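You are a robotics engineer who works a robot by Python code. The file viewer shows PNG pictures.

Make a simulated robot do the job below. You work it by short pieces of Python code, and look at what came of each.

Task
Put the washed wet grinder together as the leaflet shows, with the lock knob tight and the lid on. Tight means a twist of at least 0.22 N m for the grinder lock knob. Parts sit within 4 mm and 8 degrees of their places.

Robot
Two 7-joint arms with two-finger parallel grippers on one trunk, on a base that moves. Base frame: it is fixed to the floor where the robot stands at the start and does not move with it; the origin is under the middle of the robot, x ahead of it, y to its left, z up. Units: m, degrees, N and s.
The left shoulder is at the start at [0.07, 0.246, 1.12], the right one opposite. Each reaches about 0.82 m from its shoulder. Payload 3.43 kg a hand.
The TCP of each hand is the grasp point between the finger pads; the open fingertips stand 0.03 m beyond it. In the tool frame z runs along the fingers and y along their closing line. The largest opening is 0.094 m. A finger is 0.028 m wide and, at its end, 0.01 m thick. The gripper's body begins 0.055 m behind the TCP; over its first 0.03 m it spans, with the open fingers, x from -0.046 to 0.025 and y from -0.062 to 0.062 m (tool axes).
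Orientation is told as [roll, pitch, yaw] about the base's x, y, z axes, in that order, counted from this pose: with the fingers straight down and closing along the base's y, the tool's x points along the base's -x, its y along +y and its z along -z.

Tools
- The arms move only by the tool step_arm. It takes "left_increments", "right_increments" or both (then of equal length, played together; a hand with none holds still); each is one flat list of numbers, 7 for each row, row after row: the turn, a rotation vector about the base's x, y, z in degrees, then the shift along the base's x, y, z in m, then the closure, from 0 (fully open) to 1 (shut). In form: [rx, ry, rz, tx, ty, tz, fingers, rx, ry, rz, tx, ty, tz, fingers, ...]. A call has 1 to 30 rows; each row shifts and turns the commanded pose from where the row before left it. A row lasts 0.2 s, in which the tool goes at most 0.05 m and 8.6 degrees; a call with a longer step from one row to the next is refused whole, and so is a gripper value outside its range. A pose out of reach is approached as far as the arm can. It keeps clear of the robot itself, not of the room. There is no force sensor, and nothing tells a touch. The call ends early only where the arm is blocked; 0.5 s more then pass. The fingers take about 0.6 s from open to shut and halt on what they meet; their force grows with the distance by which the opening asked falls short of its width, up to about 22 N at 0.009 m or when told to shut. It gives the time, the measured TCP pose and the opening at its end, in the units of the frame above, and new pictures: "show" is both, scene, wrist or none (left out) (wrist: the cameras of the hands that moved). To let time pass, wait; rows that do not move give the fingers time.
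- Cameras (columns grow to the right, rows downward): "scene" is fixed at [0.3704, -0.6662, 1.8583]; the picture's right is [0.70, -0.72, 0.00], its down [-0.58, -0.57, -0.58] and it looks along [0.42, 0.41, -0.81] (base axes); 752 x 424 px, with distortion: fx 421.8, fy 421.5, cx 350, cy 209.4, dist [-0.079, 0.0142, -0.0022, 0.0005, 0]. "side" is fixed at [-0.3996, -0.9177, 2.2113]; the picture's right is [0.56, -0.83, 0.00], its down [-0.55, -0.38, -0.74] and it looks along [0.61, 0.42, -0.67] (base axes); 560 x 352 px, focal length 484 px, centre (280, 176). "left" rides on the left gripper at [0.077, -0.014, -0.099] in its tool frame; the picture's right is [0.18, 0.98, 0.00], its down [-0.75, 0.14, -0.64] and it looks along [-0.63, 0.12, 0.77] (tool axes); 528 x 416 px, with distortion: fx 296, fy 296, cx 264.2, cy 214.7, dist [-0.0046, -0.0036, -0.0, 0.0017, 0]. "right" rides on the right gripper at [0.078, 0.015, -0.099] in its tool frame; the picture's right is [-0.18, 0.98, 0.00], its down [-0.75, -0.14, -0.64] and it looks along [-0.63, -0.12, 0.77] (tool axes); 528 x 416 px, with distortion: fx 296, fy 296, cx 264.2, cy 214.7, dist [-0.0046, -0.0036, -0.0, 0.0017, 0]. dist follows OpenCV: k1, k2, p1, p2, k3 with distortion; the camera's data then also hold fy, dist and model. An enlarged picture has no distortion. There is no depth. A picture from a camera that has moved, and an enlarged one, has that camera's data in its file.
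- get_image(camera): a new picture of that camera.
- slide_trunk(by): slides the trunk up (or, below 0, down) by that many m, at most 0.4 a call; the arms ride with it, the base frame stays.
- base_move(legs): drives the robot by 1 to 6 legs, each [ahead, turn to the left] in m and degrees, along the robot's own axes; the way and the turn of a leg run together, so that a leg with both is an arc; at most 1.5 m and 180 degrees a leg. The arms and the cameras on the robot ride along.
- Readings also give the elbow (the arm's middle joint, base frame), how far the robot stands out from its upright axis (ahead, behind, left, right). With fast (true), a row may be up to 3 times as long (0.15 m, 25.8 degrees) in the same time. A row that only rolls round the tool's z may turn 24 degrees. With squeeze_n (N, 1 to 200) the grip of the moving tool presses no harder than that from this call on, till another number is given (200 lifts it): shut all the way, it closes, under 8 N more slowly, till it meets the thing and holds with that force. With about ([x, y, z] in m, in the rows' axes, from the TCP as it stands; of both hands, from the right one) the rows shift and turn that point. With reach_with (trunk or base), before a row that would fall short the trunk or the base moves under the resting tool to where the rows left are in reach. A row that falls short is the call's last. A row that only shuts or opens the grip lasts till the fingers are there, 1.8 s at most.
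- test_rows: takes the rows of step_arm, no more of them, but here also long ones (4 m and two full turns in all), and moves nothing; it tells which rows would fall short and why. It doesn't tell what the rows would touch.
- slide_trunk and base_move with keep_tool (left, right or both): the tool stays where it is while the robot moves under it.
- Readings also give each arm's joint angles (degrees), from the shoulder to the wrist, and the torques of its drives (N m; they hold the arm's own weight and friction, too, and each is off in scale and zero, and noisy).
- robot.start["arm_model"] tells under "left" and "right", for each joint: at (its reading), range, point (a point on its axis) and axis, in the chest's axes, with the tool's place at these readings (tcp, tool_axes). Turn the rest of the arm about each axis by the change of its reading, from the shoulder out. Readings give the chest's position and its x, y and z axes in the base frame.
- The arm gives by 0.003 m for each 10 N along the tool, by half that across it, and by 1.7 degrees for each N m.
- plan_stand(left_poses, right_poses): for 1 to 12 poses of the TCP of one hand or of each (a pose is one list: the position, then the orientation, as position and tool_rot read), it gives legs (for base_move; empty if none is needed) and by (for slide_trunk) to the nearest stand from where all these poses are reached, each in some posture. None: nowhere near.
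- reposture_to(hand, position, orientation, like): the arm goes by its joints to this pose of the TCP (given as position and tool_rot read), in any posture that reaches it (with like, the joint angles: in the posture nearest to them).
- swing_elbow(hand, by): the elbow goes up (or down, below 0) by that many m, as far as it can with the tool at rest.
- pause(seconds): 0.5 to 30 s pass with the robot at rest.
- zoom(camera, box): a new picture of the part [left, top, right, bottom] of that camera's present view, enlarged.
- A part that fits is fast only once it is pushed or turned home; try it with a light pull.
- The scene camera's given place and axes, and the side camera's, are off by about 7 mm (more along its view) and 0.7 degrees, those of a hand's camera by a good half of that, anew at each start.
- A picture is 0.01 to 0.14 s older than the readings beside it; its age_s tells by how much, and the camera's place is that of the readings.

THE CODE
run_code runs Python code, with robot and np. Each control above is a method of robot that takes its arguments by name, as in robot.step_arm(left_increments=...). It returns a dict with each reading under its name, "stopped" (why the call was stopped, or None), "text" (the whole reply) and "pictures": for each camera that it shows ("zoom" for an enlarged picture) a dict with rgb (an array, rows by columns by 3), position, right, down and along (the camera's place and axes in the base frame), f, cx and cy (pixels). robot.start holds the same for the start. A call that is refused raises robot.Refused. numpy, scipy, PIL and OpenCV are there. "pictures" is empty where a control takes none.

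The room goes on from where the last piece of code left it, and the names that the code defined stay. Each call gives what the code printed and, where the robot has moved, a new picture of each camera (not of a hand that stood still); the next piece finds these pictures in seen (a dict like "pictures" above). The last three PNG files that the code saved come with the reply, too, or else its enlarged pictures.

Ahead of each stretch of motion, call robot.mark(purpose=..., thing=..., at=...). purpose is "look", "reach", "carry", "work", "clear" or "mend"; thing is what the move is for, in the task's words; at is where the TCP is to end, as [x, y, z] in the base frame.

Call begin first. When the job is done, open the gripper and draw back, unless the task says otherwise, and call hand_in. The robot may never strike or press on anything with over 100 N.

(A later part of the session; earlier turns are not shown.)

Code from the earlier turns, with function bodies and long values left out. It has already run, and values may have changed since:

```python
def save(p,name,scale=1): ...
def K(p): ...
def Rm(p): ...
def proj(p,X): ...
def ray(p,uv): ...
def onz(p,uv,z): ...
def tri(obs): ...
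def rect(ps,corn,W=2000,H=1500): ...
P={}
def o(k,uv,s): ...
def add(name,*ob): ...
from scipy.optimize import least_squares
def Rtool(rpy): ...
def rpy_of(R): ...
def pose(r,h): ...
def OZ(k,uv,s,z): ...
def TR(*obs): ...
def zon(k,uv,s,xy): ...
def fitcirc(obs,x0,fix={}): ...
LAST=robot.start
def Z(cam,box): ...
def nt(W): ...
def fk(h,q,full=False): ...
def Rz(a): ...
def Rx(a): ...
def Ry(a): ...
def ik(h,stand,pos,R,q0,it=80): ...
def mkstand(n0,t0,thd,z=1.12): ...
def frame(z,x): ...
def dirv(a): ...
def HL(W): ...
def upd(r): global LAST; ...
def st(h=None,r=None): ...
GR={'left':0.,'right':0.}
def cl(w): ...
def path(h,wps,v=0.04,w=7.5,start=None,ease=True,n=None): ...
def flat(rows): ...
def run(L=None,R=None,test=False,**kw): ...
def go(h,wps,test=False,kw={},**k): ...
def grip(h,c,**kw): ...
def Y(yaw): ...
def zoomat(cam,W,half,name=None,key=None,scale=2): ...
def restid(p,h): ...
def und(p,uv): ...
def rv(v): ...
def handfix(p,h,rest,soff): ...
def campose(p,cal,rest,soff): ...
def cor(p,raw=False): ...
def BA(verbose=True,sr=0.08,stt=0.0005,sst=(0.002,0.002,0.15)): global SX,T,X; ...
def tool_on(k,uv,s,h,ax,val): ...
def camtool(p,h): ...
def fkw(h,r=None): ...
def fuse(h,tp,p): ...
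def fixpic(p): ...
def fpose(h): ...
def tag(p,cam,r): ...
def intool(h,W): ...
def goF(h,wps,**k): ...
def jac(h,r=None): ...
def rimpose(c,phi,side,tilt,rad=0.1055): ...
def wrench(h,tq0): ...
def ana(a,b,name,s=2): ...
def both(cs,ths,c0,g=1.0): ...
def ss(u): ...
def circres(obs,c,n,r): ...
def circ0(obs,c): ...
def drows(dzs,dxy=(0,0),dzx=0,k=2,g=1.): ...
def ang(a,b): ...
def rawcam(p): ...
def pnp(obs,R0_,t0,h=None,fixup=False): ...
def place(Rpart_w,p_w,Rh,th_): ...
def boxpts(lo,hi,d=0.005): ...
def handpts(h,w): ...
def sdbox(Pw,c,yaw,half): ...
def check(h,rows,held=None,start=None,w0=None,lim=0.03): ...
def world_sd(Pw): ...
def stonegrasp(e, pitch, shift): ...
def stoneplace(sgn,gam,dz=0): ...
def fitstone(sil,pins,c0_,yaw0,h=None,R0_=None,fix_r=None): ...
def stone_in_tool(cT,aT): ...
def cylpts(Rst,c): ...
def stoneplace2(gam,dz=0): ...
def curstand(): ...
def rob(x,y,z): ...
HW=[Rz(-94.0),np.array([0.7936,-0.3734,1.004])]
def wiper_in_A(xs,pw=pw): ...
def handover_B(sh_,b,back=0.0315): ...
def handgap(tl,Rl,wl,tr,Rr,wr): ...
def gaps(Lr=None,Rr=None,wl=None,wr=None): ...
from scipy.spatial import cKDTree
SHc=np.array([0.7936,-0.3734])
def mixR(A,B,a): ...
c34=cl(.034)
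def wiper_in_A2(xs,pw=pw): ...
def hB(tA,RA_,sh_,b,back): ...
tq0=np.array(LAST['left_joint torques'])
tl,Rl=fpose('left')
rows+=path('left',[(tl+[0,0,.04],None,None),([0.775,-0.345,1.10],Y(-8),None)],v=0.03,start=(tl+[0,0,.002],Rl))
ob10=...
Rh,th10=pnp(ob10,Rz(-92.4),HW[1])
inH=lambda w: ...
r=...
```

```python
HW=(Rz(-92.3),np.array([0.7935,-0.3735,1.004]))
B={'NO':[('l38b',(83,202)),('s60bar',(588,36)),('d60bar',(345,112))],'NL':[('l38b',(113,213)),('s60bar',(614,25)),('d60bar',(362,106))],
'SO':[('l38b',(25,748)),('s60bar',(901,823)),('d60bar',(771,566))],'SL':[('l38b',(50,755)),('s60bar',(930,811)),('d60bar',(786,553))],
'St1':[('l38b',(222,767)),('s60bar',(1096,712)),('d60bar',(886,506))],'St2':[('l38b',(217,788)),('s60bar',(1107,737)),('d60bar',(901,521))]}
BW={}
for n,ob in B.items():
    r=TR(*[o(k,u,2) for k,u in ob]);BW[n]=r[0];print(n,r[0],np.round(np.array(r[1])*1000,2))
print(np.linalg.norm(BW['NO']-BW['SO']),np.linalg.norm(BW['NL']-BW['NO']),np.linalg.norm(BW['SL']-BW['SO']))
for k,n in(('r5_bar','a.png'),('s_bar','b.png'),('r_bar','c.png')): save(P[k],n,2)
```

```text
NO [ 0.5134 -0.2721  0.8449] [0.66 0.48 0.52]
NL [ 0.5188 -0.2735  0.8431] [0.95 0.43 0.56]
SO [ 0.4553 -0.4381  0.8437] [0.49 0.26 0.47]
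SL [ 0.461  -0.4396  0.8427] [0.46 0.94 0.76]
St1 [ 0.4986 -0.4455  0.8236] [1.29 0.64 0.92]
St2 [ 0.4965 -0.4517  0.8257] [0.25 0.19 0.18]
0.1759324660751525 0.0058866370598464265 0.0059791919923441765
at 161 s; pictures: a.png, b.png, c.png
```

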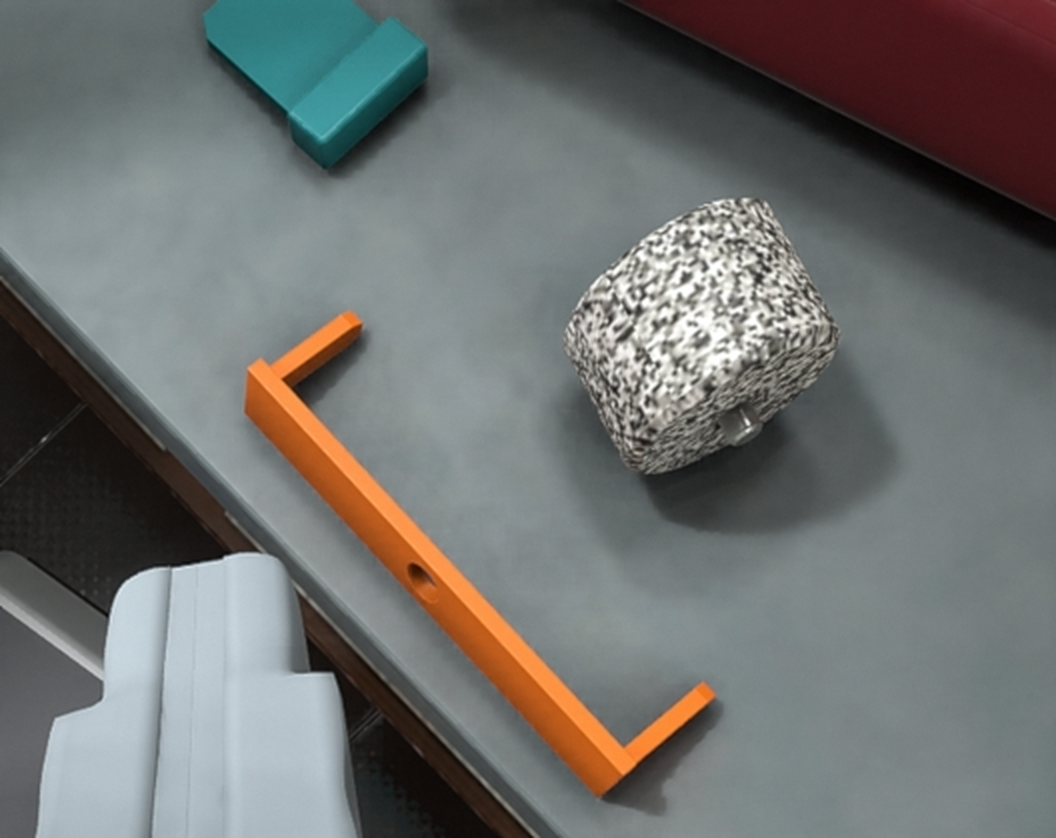

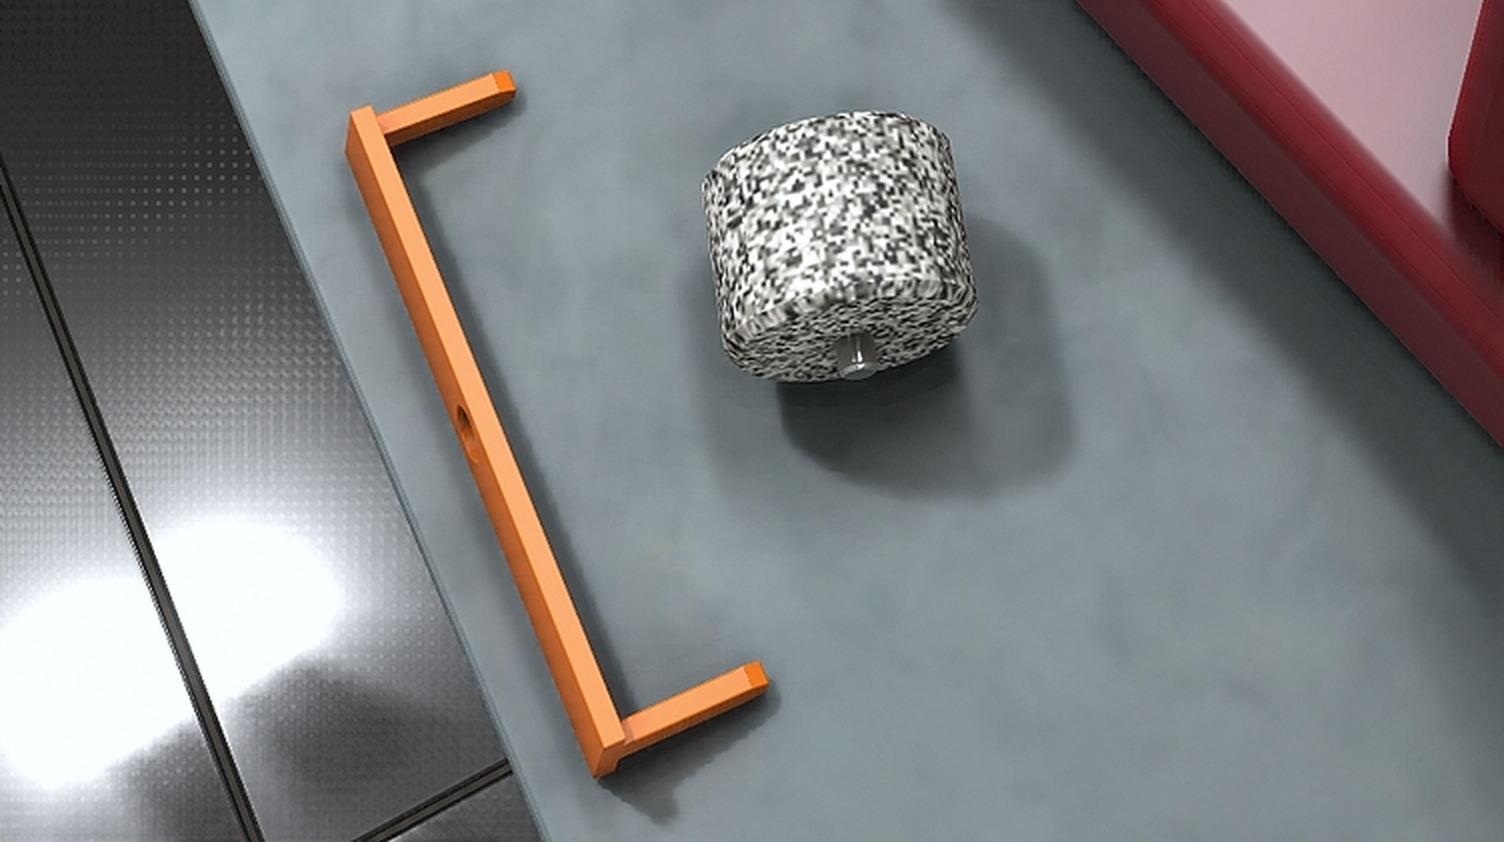

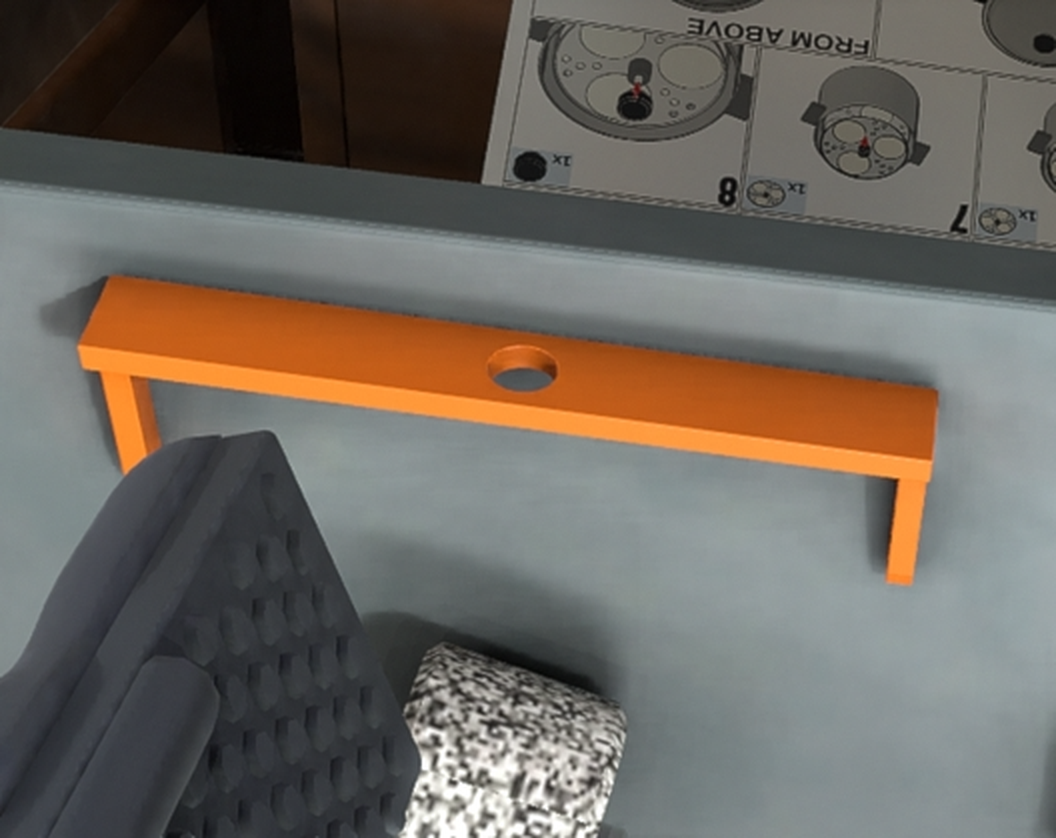

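```python
def barpt(n,d):
    L,W,T,a1,a2,ln,tw,lt,lw=d;s=-1 if n[0]=='N' else 1
    return {'O':(s*L/2,-W/2,0),'L':(s*L/2,-W/2,T),'Ob':(s*L/2,W/2,0),'Lb':(s*L/2,W/2,T),'to':(s*a2,-tw/2,T+ln),'ti':(s*a1,-tw/2,T+ln),'po':(s*a2,-lw/2,T+lt),'pi':(s*a1,-lw/2,T+lt),'h':(0,0,0),'hb':(0,0,T)}[n[1:]]
OB={'l38b':{'NO':(83,202),'NL':(113,213),'SO':(25,748),'SL':(50,755),'NOb':(125,172),'NLb':(152,184),'Nto':(323,291),'Nti':(317,316),'Sti':(222,767),'Sto':(217,788),'Nhb':(95,498)},
's60bar':{'NO':(588,36),'NL':(614,25),'SO':(901,823),'SL':(930,811),'Sti':(1096,712),'Sto':(1107,737),'Spi':(1076,717),'Spo':(1087,743)},
'd60bar':{'NO':(345,112),'NL':(362,106),'SO':(771,566),'SL':(786,553),'SOb':(757,632),'Sti':(886,506),'Sto':(901,521)},
's_bar':{'NO':(352,113),'NL':(371,106),'SO':(605,745),'SL':(624,739),'NOb':(345,152),'SOb':(595,778),'Nto':(508,70),'Nti':(516,89),'Sti':(760,661),'Sto':(768,681),'Npo':(492,73),'Npi':(500,93),'Spi':(744,665),'Spo':(752,685)},
'r5_bar':{'NO':(248,368),'NL':(262,358),'NOb':(245,411),'SO':(620,776),'SL':(635,765),'SOb':(601,796),'Nh':(423,582)},
'r_bar':{'NO':(933,462),'NL':(931,481),'NOb':(938,391),'SO':(79,345),'SL':(82,367),'SOb':(107,277),'Nh':(522,368),'Nto':(913,584),'Nti':(887,582)}}
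R0b=frame([.944,-.33,-.2],[-.33,-.944,0])
def fb(x):
    R=rv(x[:3])@R0b;r=[]
    for i,(k,dd) in enumerate(OB.items()):
        q=cor(P[k])
        for n,uv in dd.items():
            W=R@np.array(barpt(n,x[6:15]))/1000+x[3:6];u=o(k,uv,2)[1]
            r+=list((proj(q,W)[0]-u)/q['f']*np.linalg.norm(W-q['position'])*1000-x[15+2*i:17+2*i])
    return np.r_[r,x[15:]*0.5]
s=least_squares(fb,np.r_[0,0,0,.483,-.355,.832,176,24,6,81,87,41,4,36,7,np.zeros(12)],x_scale=np.r_[[.001]*6,[1]*21],loss='soft_l1',f_scale=.3)
BD=s.x[6:15];Rb=rv(s.x[:3])@R0b;tb=s.x[3:6]
print('dims',BD.round(2),'res',np.abs(s.fun).max().round(2),'offs',s.x[15:].round(1));print(Rb.round(3),tb,'axis',np.degrees(np.arctan2(-Rb[1,0],-Rb[0,0])),'tilt',np.degrees(np.arcsin(-Rb[2,2])))
for n in['NOb','NLb','SLb','Nto']:print(n,Rb@np.array(barpt(n,BD))/1000+tb)
print('hole dia',np.linalg.norm(OZ('r_bar',(487,367),2,tb[2])-OZ('r_bar',(558,371),2,tb[2])))
```

```text
dims [175.95  23.34   5.53  81.72  87.5   40.34   3.18  35.35   9.43] res 2.01 offs [ 0.   1.  -0.5 -0.3 -0.5  0.  -0.6 -0.1 -0.5 -0.5 -0.5  0. ]
[[-0.328 -0.185  0.926]
 [-0.945  0.067 -0.321]
 [-0.003 -0.98  -0.197]] [ 0.4823 -0.354   0.833 ] axis 70.84303192769389 tilt 11.380502324032593
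NOb [ 0.509  -0.2701  0.8218]
NLb [ 0.5141 -0.2719  0.8207]
SLb [ 0.4564 -0.4381  0.8202]
Nto [ 0.5538 -0.2862  0.8258]
hole dia 0.014894075223047282
at 161 s; pictures: none, as the robot has not moved
```

```python
RpA=frame(Rb[:,1],Rb[:,0]);pkb=tb+Rb@np.array([.007,-.024,.003]);print(rpy_of(RpA),pkb)
BAR=np.vstack([boxpts((-.088,-.012,0),(.088,.012,.006),.004),boxpts((.082,-.004,.006),(.088,.004,.046),.004),boxpts((-.088,-.004,.006),(-.082,.004,.046),.004)])
tr,Rr=fpose('right');c22=cl(.022)
rows=path('right',[(pkb-0.10*RpA[:,2],mixR(Rr,RpA,.9),c22),(pkb-0.035*RpA[:,2],RpA,c22)],v=0.04,start=(tr,Rr))
full=rows+[[0,0,0,*(0.035*RpA[:,2]),c22]]
check('right',full,start=(tr,Rr));run(R=full,test=True)
# handover and placing reach
beta=-20;RAh=Rz(beta)@Rx(45)@Y(0);print(rpy_of(RAh),RAh.round(2))
hpb=np.array([0.52,-0.39,1.08])
Rbh=RAh@RpA.T@Rb;tbh=hpb+RAh@RpA.T@(tb-pkb)
RBh=frame(Rbh[:,2],Rbh[:,0]);pBh=tbh+Rbh@np.array([-.037,0,-.016]);print(pBh,rpy_of(RBh))
print(ik('right',curstand(),hpb,RAh,np.array([130,40,50,110,-10,-60,60.])))
print(ik('left',curstand(),pBh,RBh,np.array([124,34,70,107,-28,-54,40.])))
print(ik('left',curstand(),np.array([.795,-.3365,1.03]),Y(87.7),np.array([130,20,45,70,-11,-100,20.])))
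print(handgap(pBh,RBh,.045,hpb,RAh,.006),handgap(pBh,RBh,.024,hpb,RAh,.03))
```

```text
[11.3806 -0.1669 70.843 ] [ 0.4872 -0.3632  0.8559]
right clearance mm: {'table': (4.7, 11)}
12 rows: every row is in reach
[ 45.   0. -20.] [[-0.94  0.24  0.24]
 [ 0.34  0.66  0.66]
 [ 0.    0.71 -0.71]]
[ 0.5717 -0.3765  1.0765] [-45.   0. -20.]
(array([118.1069,  38.7662,  68.6033,  93.5886,   1.4198, -88.1813,
        36.3376]), np.float64(1.025351830685173e-16), array([ 0.1404, -0.4802,  1.2269]))
(array([141.3844,  33.4005,  52.0929, 117.931 , -54.3561, -29.1575,
       108.1457]), np.float64(2.781162185489269e-16), array([0.7305, 0.0503, 1.3094]))
(array([ 104.8997,   35.5741,   83.7409,   76.5938,  -39.5484, -117.0472,
       -140.7953]), np.float64(3.861313497256496e-16), array([ 0.779 , -0.003 ,  1.1838]))
(np.float64(16.1), array([ 0.014, -0.022,  0.017])) (np.float64(16.0), array([ 0.014, -0.012, -0.006]))
at 161 s; pictures: scene, side
```

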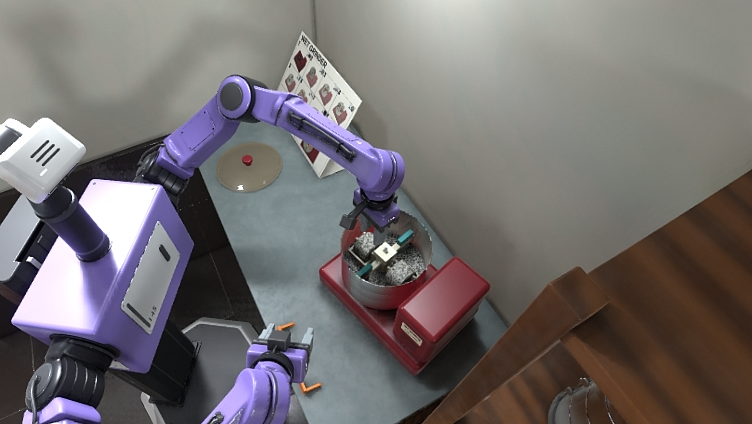

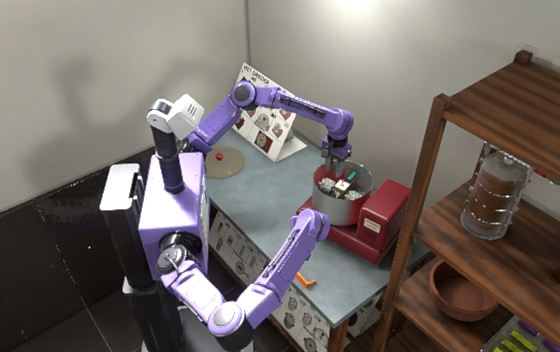

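```python
robot.mark(purpose='reach',thing='bar',at=[float(x) for x in pkb])
r=run(R=rows);st('right');print(r['stopped'])
P['r61']=Z('right',[130,0,420,228]);save(P['r61'],'a.png',2)
tr,Rr=fpose('right');print(tr,rpy_of(Rr))
```

```text
right [ 0.4923 -0.3657  0.8901] [11.4, -0.5, 71.0] w 0.0225 q [106.6, 23.6, 65.1, 103.2, -42.7, -93.0, -22.8] tq [14.58, 1.39, 7.78, -1.38, 0.13, 0.08, -0.06] el [0.2265, -0.4723, 1.1867]
None
[ 0.4923 -0.366   0.8907] [11.3556 -0.4778 70.9306]
at 164 s; pictures: scene, right, side, a.png
```

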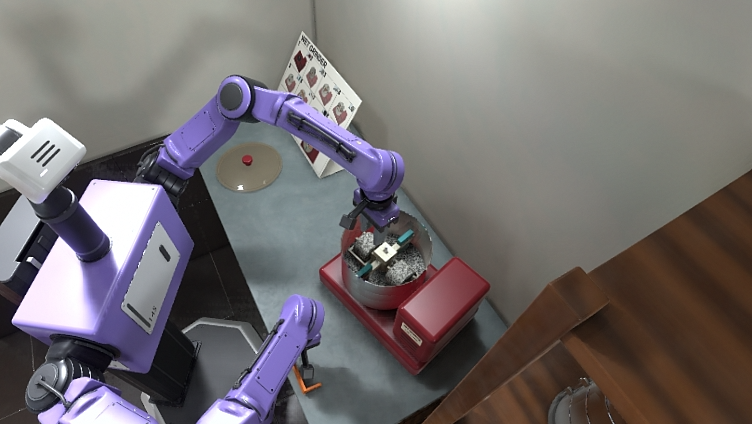

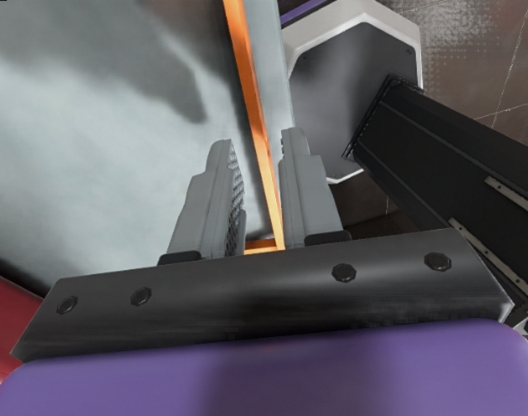

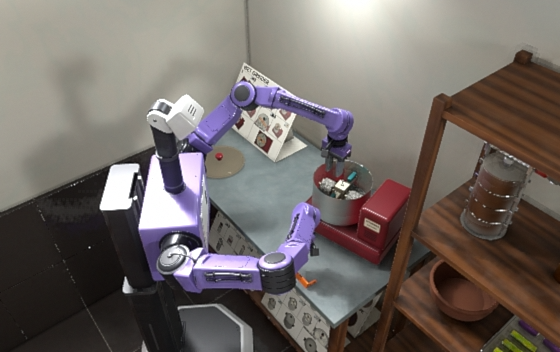

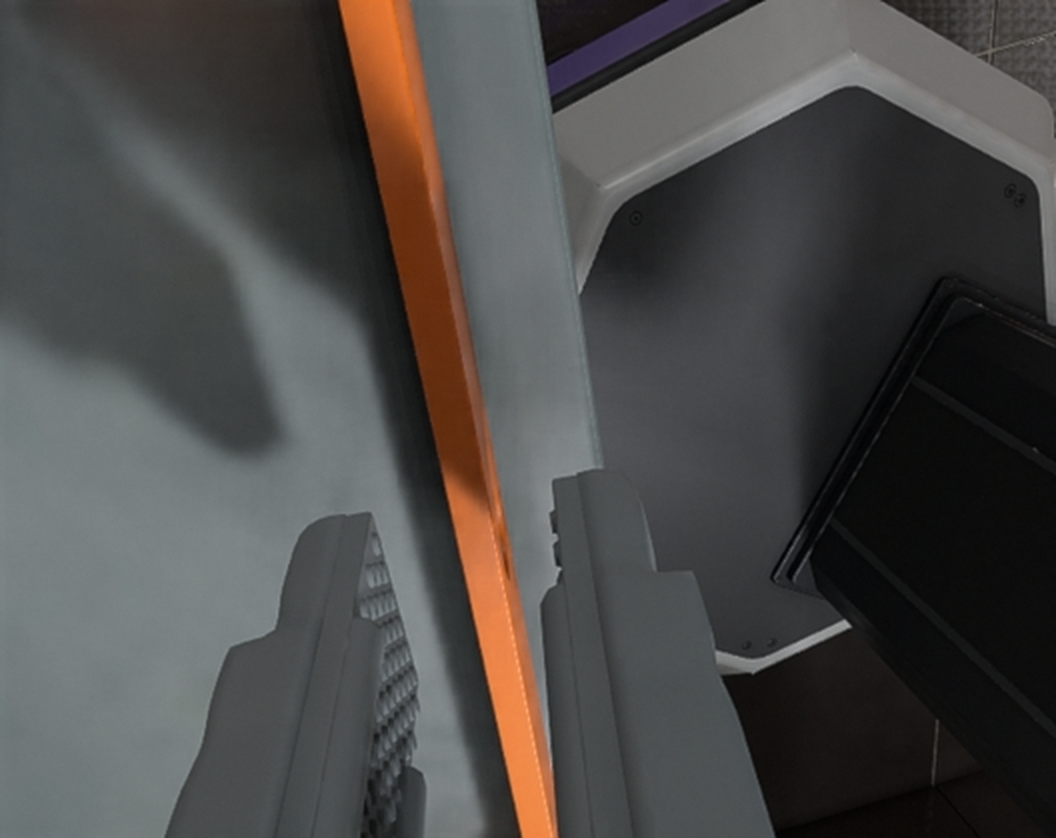

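```python
c=intool('right',tb+Rb@[0,-.0117,.003]);print(c)
for uv in[(338,0),(394,0),(440,480),(487,480),(521,835),(552,835)]: print(uv,tool_on('r61',uv,2,'right',2,c[2]).round(1))
print('hole',tool_on('r61',(503,548),2,'right',2,c[2]+11.7).round(1))
```

```text
[-7.697  -1.2899 47.501 ]
(338, 0) [66.1 -3.5 47.5]
(394, 0) [65.   2.6 47.5]
(440, 480) [ 8.9 -4.2 47.5]
(487, 480) [ 7.6  2.5 47.5]
(521, 835) [-62.5  -4.1  47.5]
(552, 835) [-63.6   1.6  47.5]
hole [-9.5  2.  59.2]
at 164 s; pictures: none, as the robot has not moved
```

```python
tr,Rr=fpose('right')
rows=path('right',[(tr+Rr@[-.0005,-.001,.0355],None,c22)],v=0.012,start=(tr,Rr))
check('right',rows,start=(tr,Rr))
r=run(R=rows);print(r['stopped'],fpose('right')[0])
P['r62a']=Z('right',[130,0,420,228])
grip('right',1.0,squeeze_n=12)
P['r62']=Z('right',[130,0,420,228]);save(P['r62'],'a.png',2)
print(fpose('right')[0])
```

```text
right clearance mm: {'table': (4.4, 4)}
None [ 0.4883 -0.3643  0.854 ]
right [ 0.4884 -0.3648  0.8521] [11.4, -0.6, 71.0] w 0.0059 q [102.9, 23.3, 63.4, 103.2, -48.0, -89.3, -23.3] tq [14.85, 0.7, 7.69, -1.25, 0.26, 0.01, -0.02] el [0.2295, -0.4786, 1.17]
[ 0.4883 -0.3644  0.8536]
at 166 s; pictures: scene, right, side, a.png
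```

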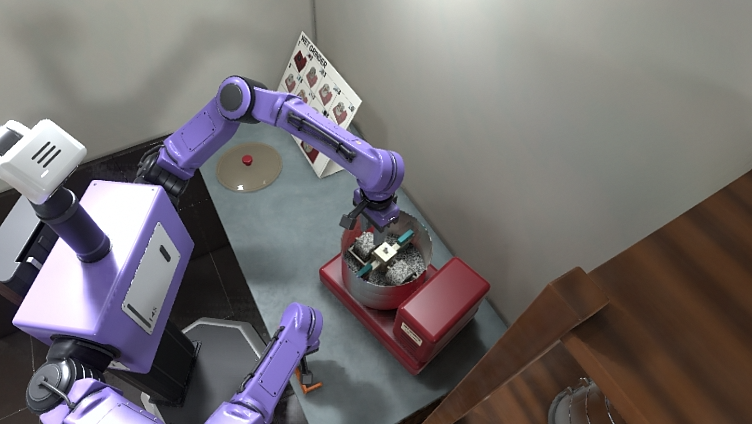

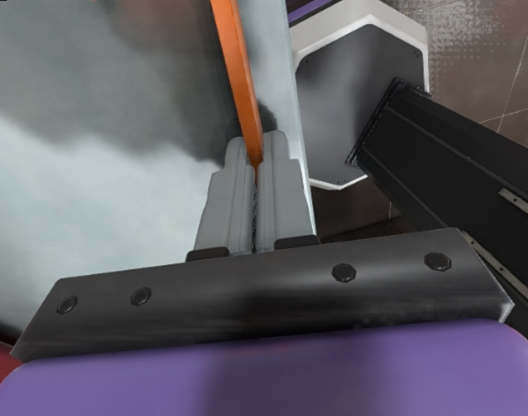

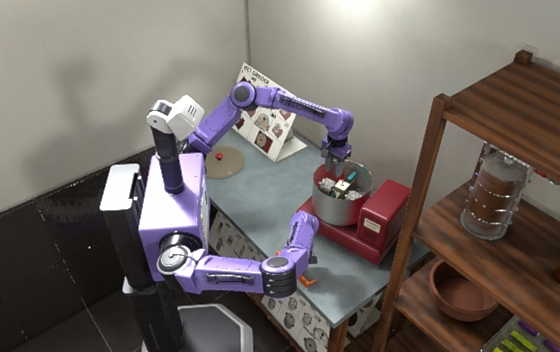

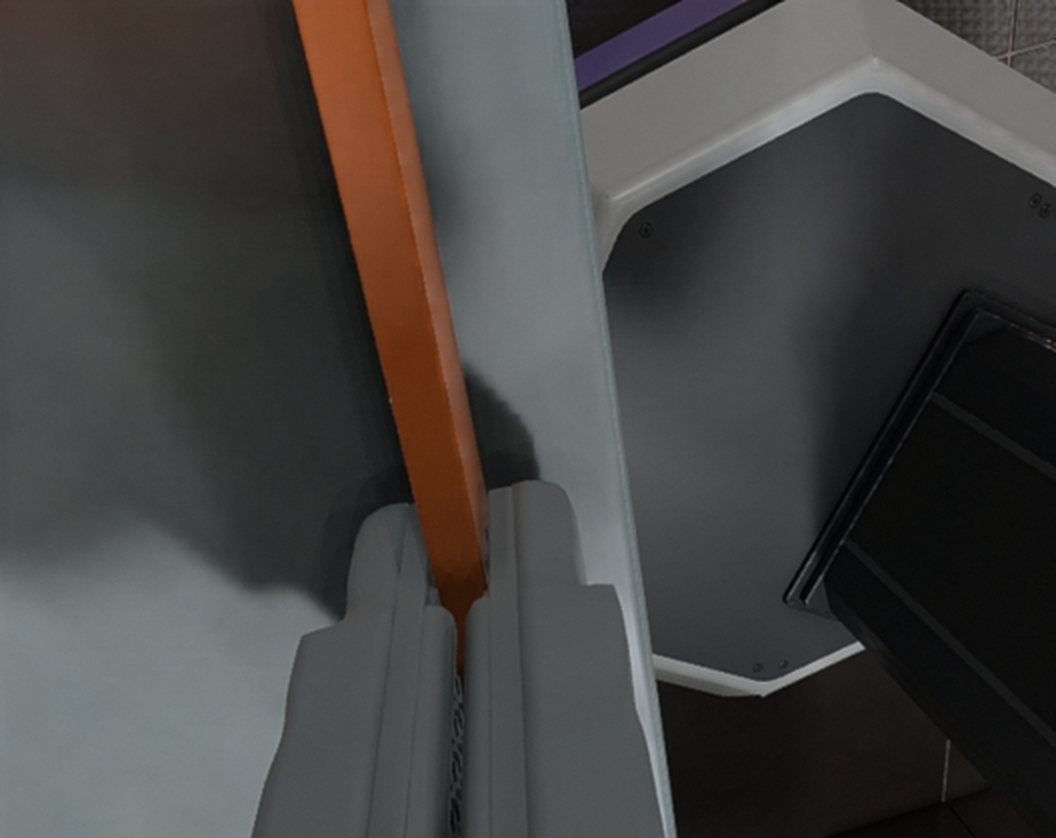

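```python
tr,Rr=fpose('right');RbA=Rr.T@Rb;tbA=Rr.T@(tb-tr);print(RbA.round(3),tbA*1000)
RbA0=np.c_[[1,0,0],[0,0,1],[0,-1,0]].astype(float)
tbA[1]=0.003
beta=-35;RAh=Rz(beta)@Rx(45)@Y(0);hpb=np.array([0.50,-0.38,1.08])
robot.mark(purpose='carry',thing='bar',at=[float(x) for x in hpb])
run(R=drows([.003,.005,.006]));st('right')
P['r63']=Z('right',[130,0,420,228]);ana('r62','r63','a.png')
tr,Rr=fpose('right');tl,Rl=fpose('left')
def leftfor(tA,RA_,RbA,tbA,back):
    Rb_=RA_@RbA;tb_=tA+RA_@tbA
    return tb_+Rb_@np.array([-.037,0,-.016-back]),frame(Rb_[:,2],Rb_[:,0])
pB,RB=leftfor(hpb,RAh,RbA,tbA,.045);print(pB,rpy_of(RB))
BA_=BAR@RbA.T+tbA;c44=cl(.044)
Rrows=path('right',[([0.485,-0.365,0.93],mixR(Rr,RAh,.12),None),(hpb+[0.0,0.0,-0.015],mixR(Rr,RAh,.85),None),(hpb,RAh,None)],v=0.03,w=7,start=(tr,Rr))
Lrows=path('left',[(pB+[0.07,0.05,0.02],mixR(Rl,RB,.7),c44),(pB,RB,c44)],v=0.03,w=7,start=(tl,Rl))
print(len(Rrows),len(Lrows))
Lrows=[[0]*6+[c34]]*(len(Rrows)-len(Lrows)+3)+Lrows
check('right',Rrows,held=BA_,start=(tr,Rr),w0=.006);check('left',Lrows,start=(tl,Rl));gaps(Lrows,Rrows,wr=.006)
def heldgap(Lr,Rr_rows,held,wl,sl,sr):
    (tl,Rl),(tr,Rr)=sl,sr;g=[]
    for i in range(max(len(Lr),len(Rr_rows))):
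        if i<len(Lr): tl=tl+Lr[i][3:6];Rl=rv(np.radians(Lr[i][:3]))@Rl
        if i<len(Rr_rows): tr=tr+Rr_rows[i][3:6];Rr=rv(np.radians(Rr_rows[i][:3]))@Rr
        g.append(round(cKDTree(handpts('left',wl)@Rl.T+tl).query(held@Rr.T+tr)[0].min()*1000))
    print('held gap',g)
heldgap(Lrows,Rrows,BA_,.044,(tl,Rl),(tr,Rr))
run(L=Lrows,R=Rrows,test=True)
```

```text
[[ 1.     0.006  0.004]
 [ 0.004  0.001 -1.   ]
 [-0.006  1.     0.001]] [-7.7129  4.8518 22.0809]
right [ 0.4887 -0.3641  0.8694] [11.4, -0.5, 71.0] w 0.0059 q [104.9, 23.5, 63.8, 103.9, -45.7, -90.4, -23.0] tq [14.91, 0.72, 7.53, -1.47, 0.14, 0.07, -0.08] el [0.2249, -0.4768, 1.1799]
[ 0.5718 -0.3559  1.1094] [-44.9507   0.4025 -34.9422]
18 10
right clearance mm: {'table': (24.4, 0), 'held-table': (21.8, 0)}
left clearance mm: {}
hand gap [138.4, 123.0, 117.2, 122.0, 131.5, 143.1, 153.8, 161.2, 165.4, 168.4, 168.4, 166.7, 161.7, 153.4, 145.1, 120.5, 100.6, 73.9, 48.3, 31.1, 23.3]
held gap [294, 268, 249, 235, 221, 209, 198, 189, 182, 177, 170, 152, 126, 104, 91, 90, 94, 74, 53, 39, 33]
21 rows: every row is in reach
at 168 s; pictures: scene, right, side, a.png
```

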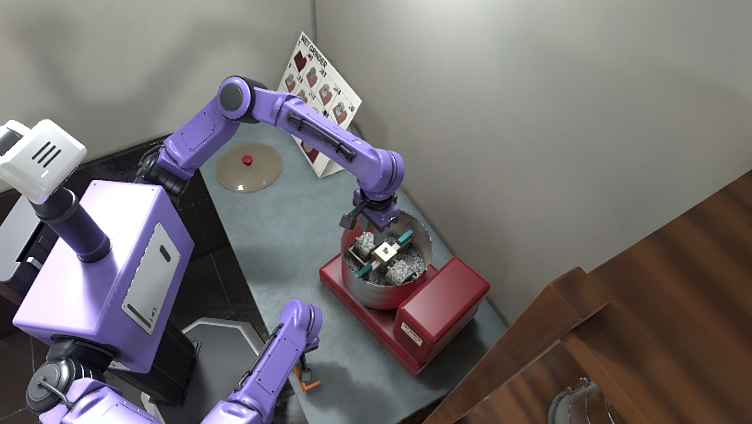

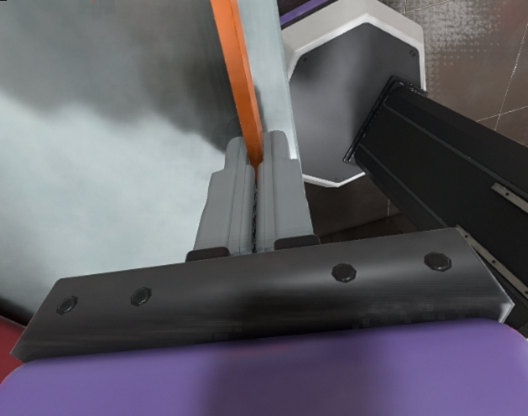

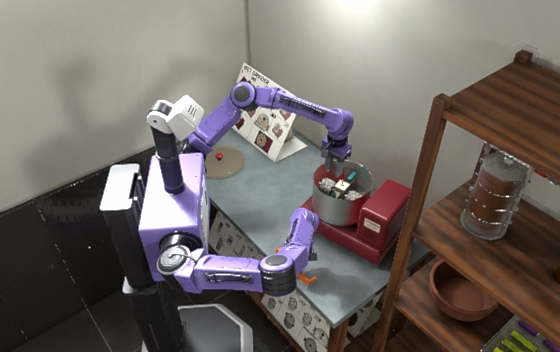

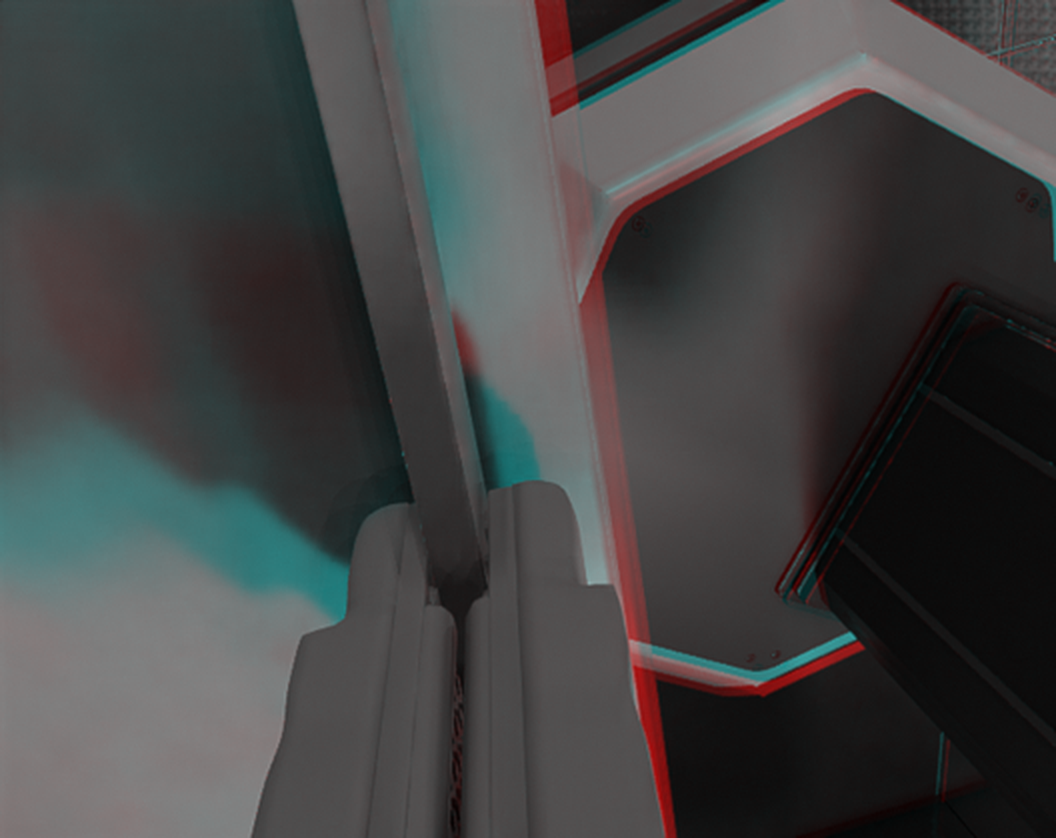

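```python
r=run(L=Lrows,R=Rrows);st();print(r['stopped'])
P['r64']=Z('right',[130,0,420,228]);ana('r62','r64','a.png')
P['l64']=Z('left',[100,0,440,268]);save(P['l64'],'b.png',2)
zoomat('scene',hpb+[0.01,0.0,-0.03],70,'c.png','s64',2)
```

```text
left [ 0.5708 -0.3575  1.1094] [-44.9, 0.4, -35.0] w 0.0441 q [133.5, 41.8, 63.6, 113.8, -34.9, -45.4, 84.4] tq [12.02, -2.6, 7.94, -4.17, 0.25, 0.65, 0.07] el [0.7596, 0.0683, 1.2707]
right [ 0.4989 -0.38    1.0801] [44.9, 0.3, -35.0] w 0.0059 q [130.3, 46.5, 57.9, 108.0, -3.7, -70.0, 40.3] tq [12.89, -2.04, 7.86, -3.53, 0.72, 0.45, -0.03] el [0.0899, -0.4635, 1.2484]
None
at 172 s; pictures: scene, right, left, side, a.png, b.png, c.png
```

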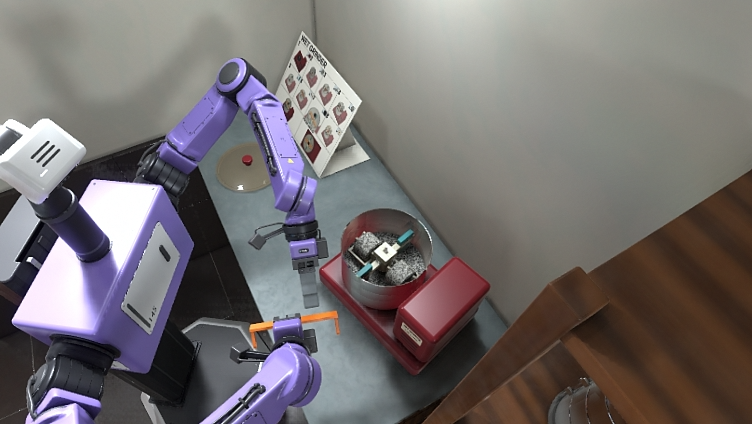

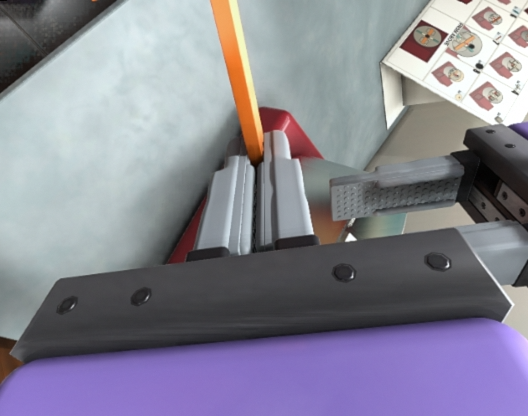

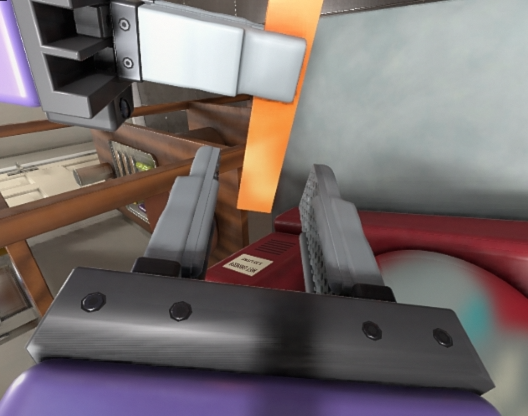

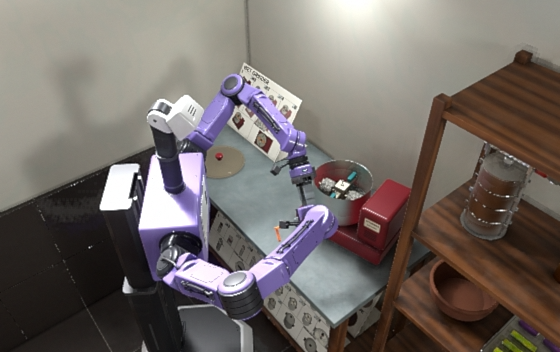

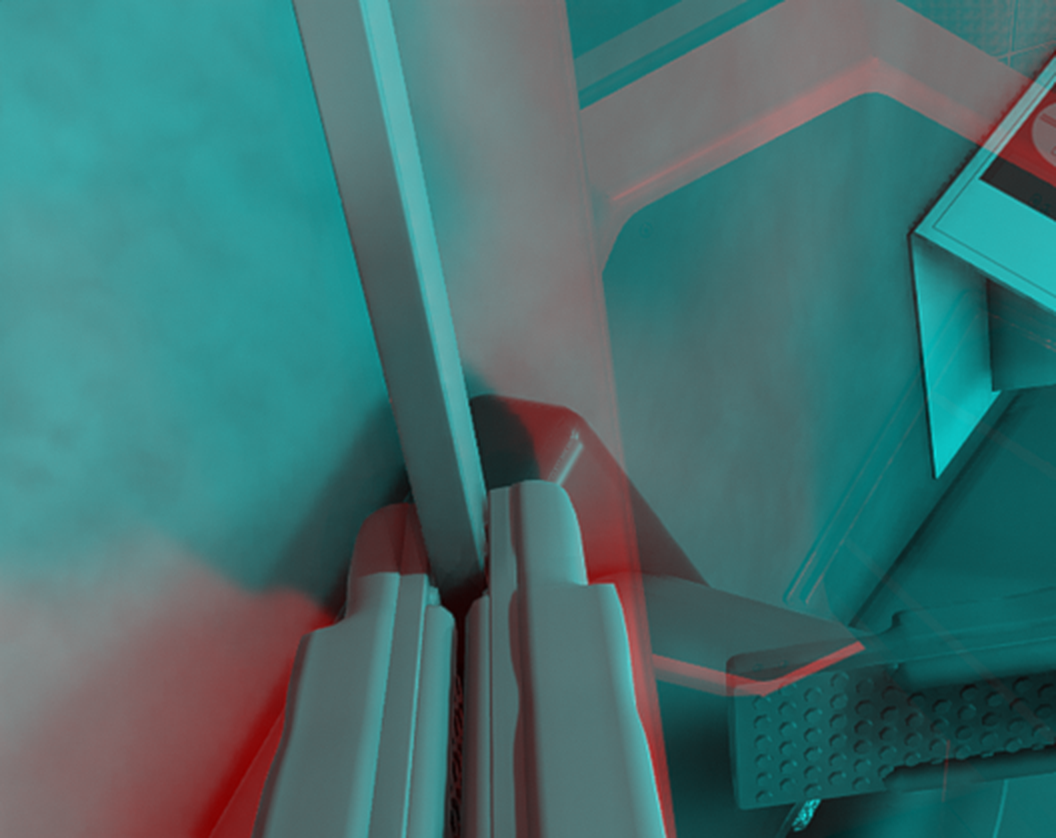

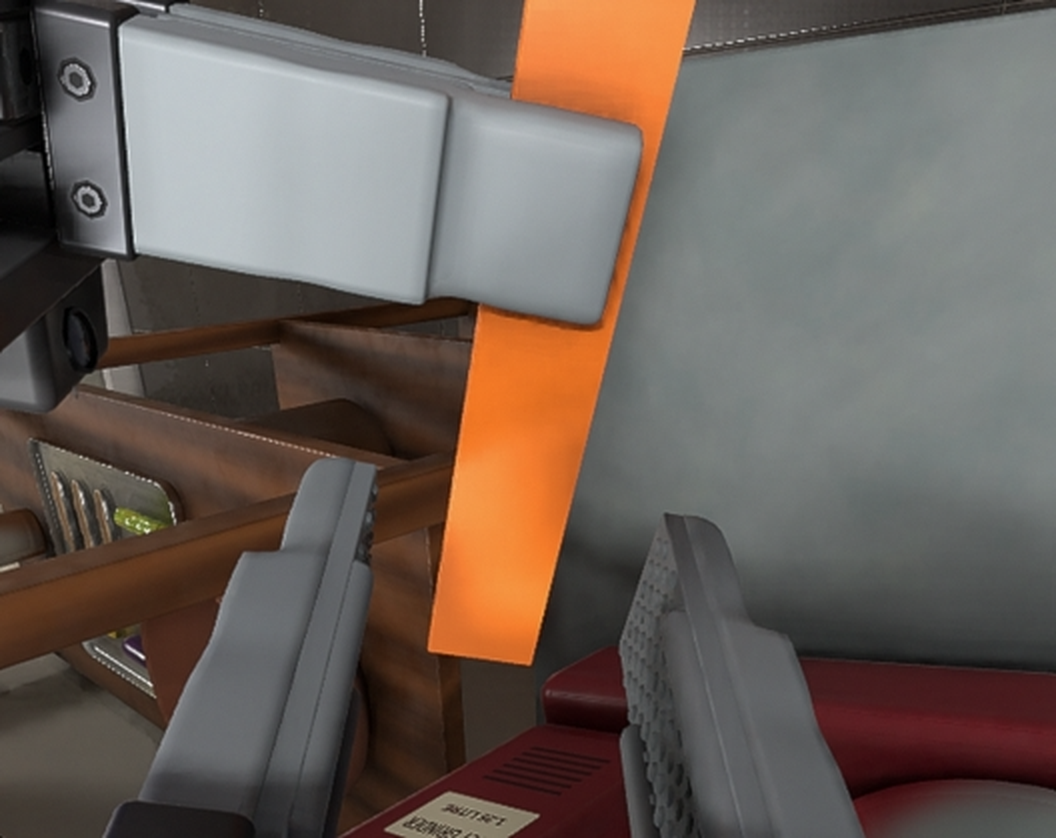

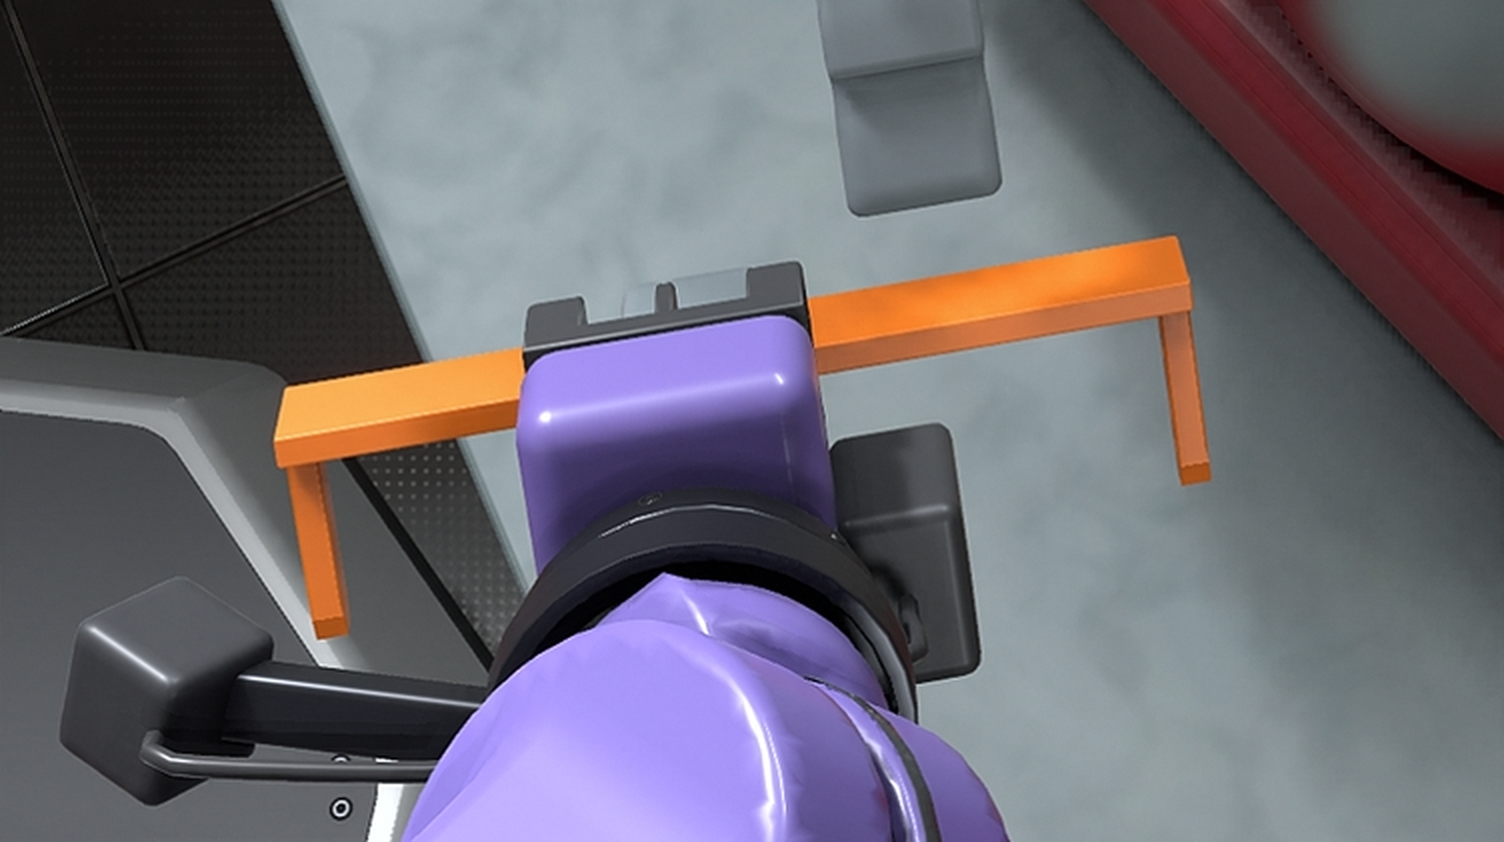

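```python
BD[1]=23.7;BD[2]=5.9;BD[3]=81.8;BD[4]=87.7;BD[5]=40.1
tA,RA_=fpose('right');tl,Rl=fpose('left')
obs=[('s64',uv,2,barpt(n,BD)) for n,uv in {'NOb':(1176,236),'NO':(1190,281),'NL':(1192,306),'SOb':(285,387),'SO':(274,441),'SL':(279,467),'Nti':(1182,485),'Nto':(1210,481),'Sto':(317,639),'Sti':(346,635)}.items()]
obs+=[('l64',(429,651),2,barpt('NO',BD)),('l64',(531,665),2,barpt('NOb',BD))]
Rw,tw=pnp(obs,RA_@RbA,tA+RA_@tbA)
print('fit in left',intool('left',tw).round(1),(Rl.T@Rw).round(3));print('kin',intool('left',tA+RA_@tbA).round(1),(Rl.T@RA_@RbA).round(3))
zt=intool('left',tw)[2]
for uv in[(429,651),(531,665),(524,0),(695,0),(478,308),(609,340)]: print(uv,tool_on('l64',uv,2,'left',2,zt).round(1))
```

```text
pnp res mm 1.04 rot [-0.43  0.59  0.37] t [ 514.2 -369.7 1065. ]
fit in left [38.9  1.3 62.4] [[ 1.     0.011  0.003]
 [-0.011  1.    -0.014]
 [-0.003  0.014  1.   ]]
kin [38.2  0.2 60.8] [[ 1.     0.003  0.005]
 [-0.003  1.    -0.002]
 [-0.005  0.002  1.   ]]
(429, 651) [-47.8  -9.8  62.4]
(531, 665) [-47.6  13.7  62.4]
(524, 0) [ 72.9 -11.2  62.4]
(695, 0) [77.4 12.9 62.4]
(478, 308) [ 29.2 -10.8  62.4]
(609, 340) [27.9 12.8 62.4]
at 172 s; pictures: none, as the robot has not moved
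```

```python
tgt=tl+Rl@np.array([0.0,.0013,.046]);RB=Rl@rv(np.array([0.006,0,-0.009]))
rows=path('left',[(tgt,RB,c44)],v=0.014,start=(tl,Rl))
gaps(rows,None,wr=.006)
robot.mark(purpose='reach',thing='bar',at=[float(x) for x in tgt])
r=run(L=rows);st('left');print(r['stopped'])
P['l65']=Z('left',[100,0,440,268]);save(P['l65'],'b.png',2)
print(intool('left',tw).round(1))
zoomat('right',tgt+RB@[0,0,.02],70,'a.png','r65',2)
```

```text
hand gap [20.2, 18.2, 18.3, 18.3, 18.3]
left [ 0.5532 -0.3837  1.0768] [-45.2, 0.9, -34.5] w 0.0441 q [130.4, 35.2, 61.5, 111.9, -38.9, -37.6, 84.3] tq [12.7, -1.51, 7.54, -4.22, 0.16, 0.67, 0.15] el [0.7535, 0.0322, 1.2734]
None
[39.9  1.2 16.7]
at 174 s; pictures: scene, left, side, b.png, a.png
```

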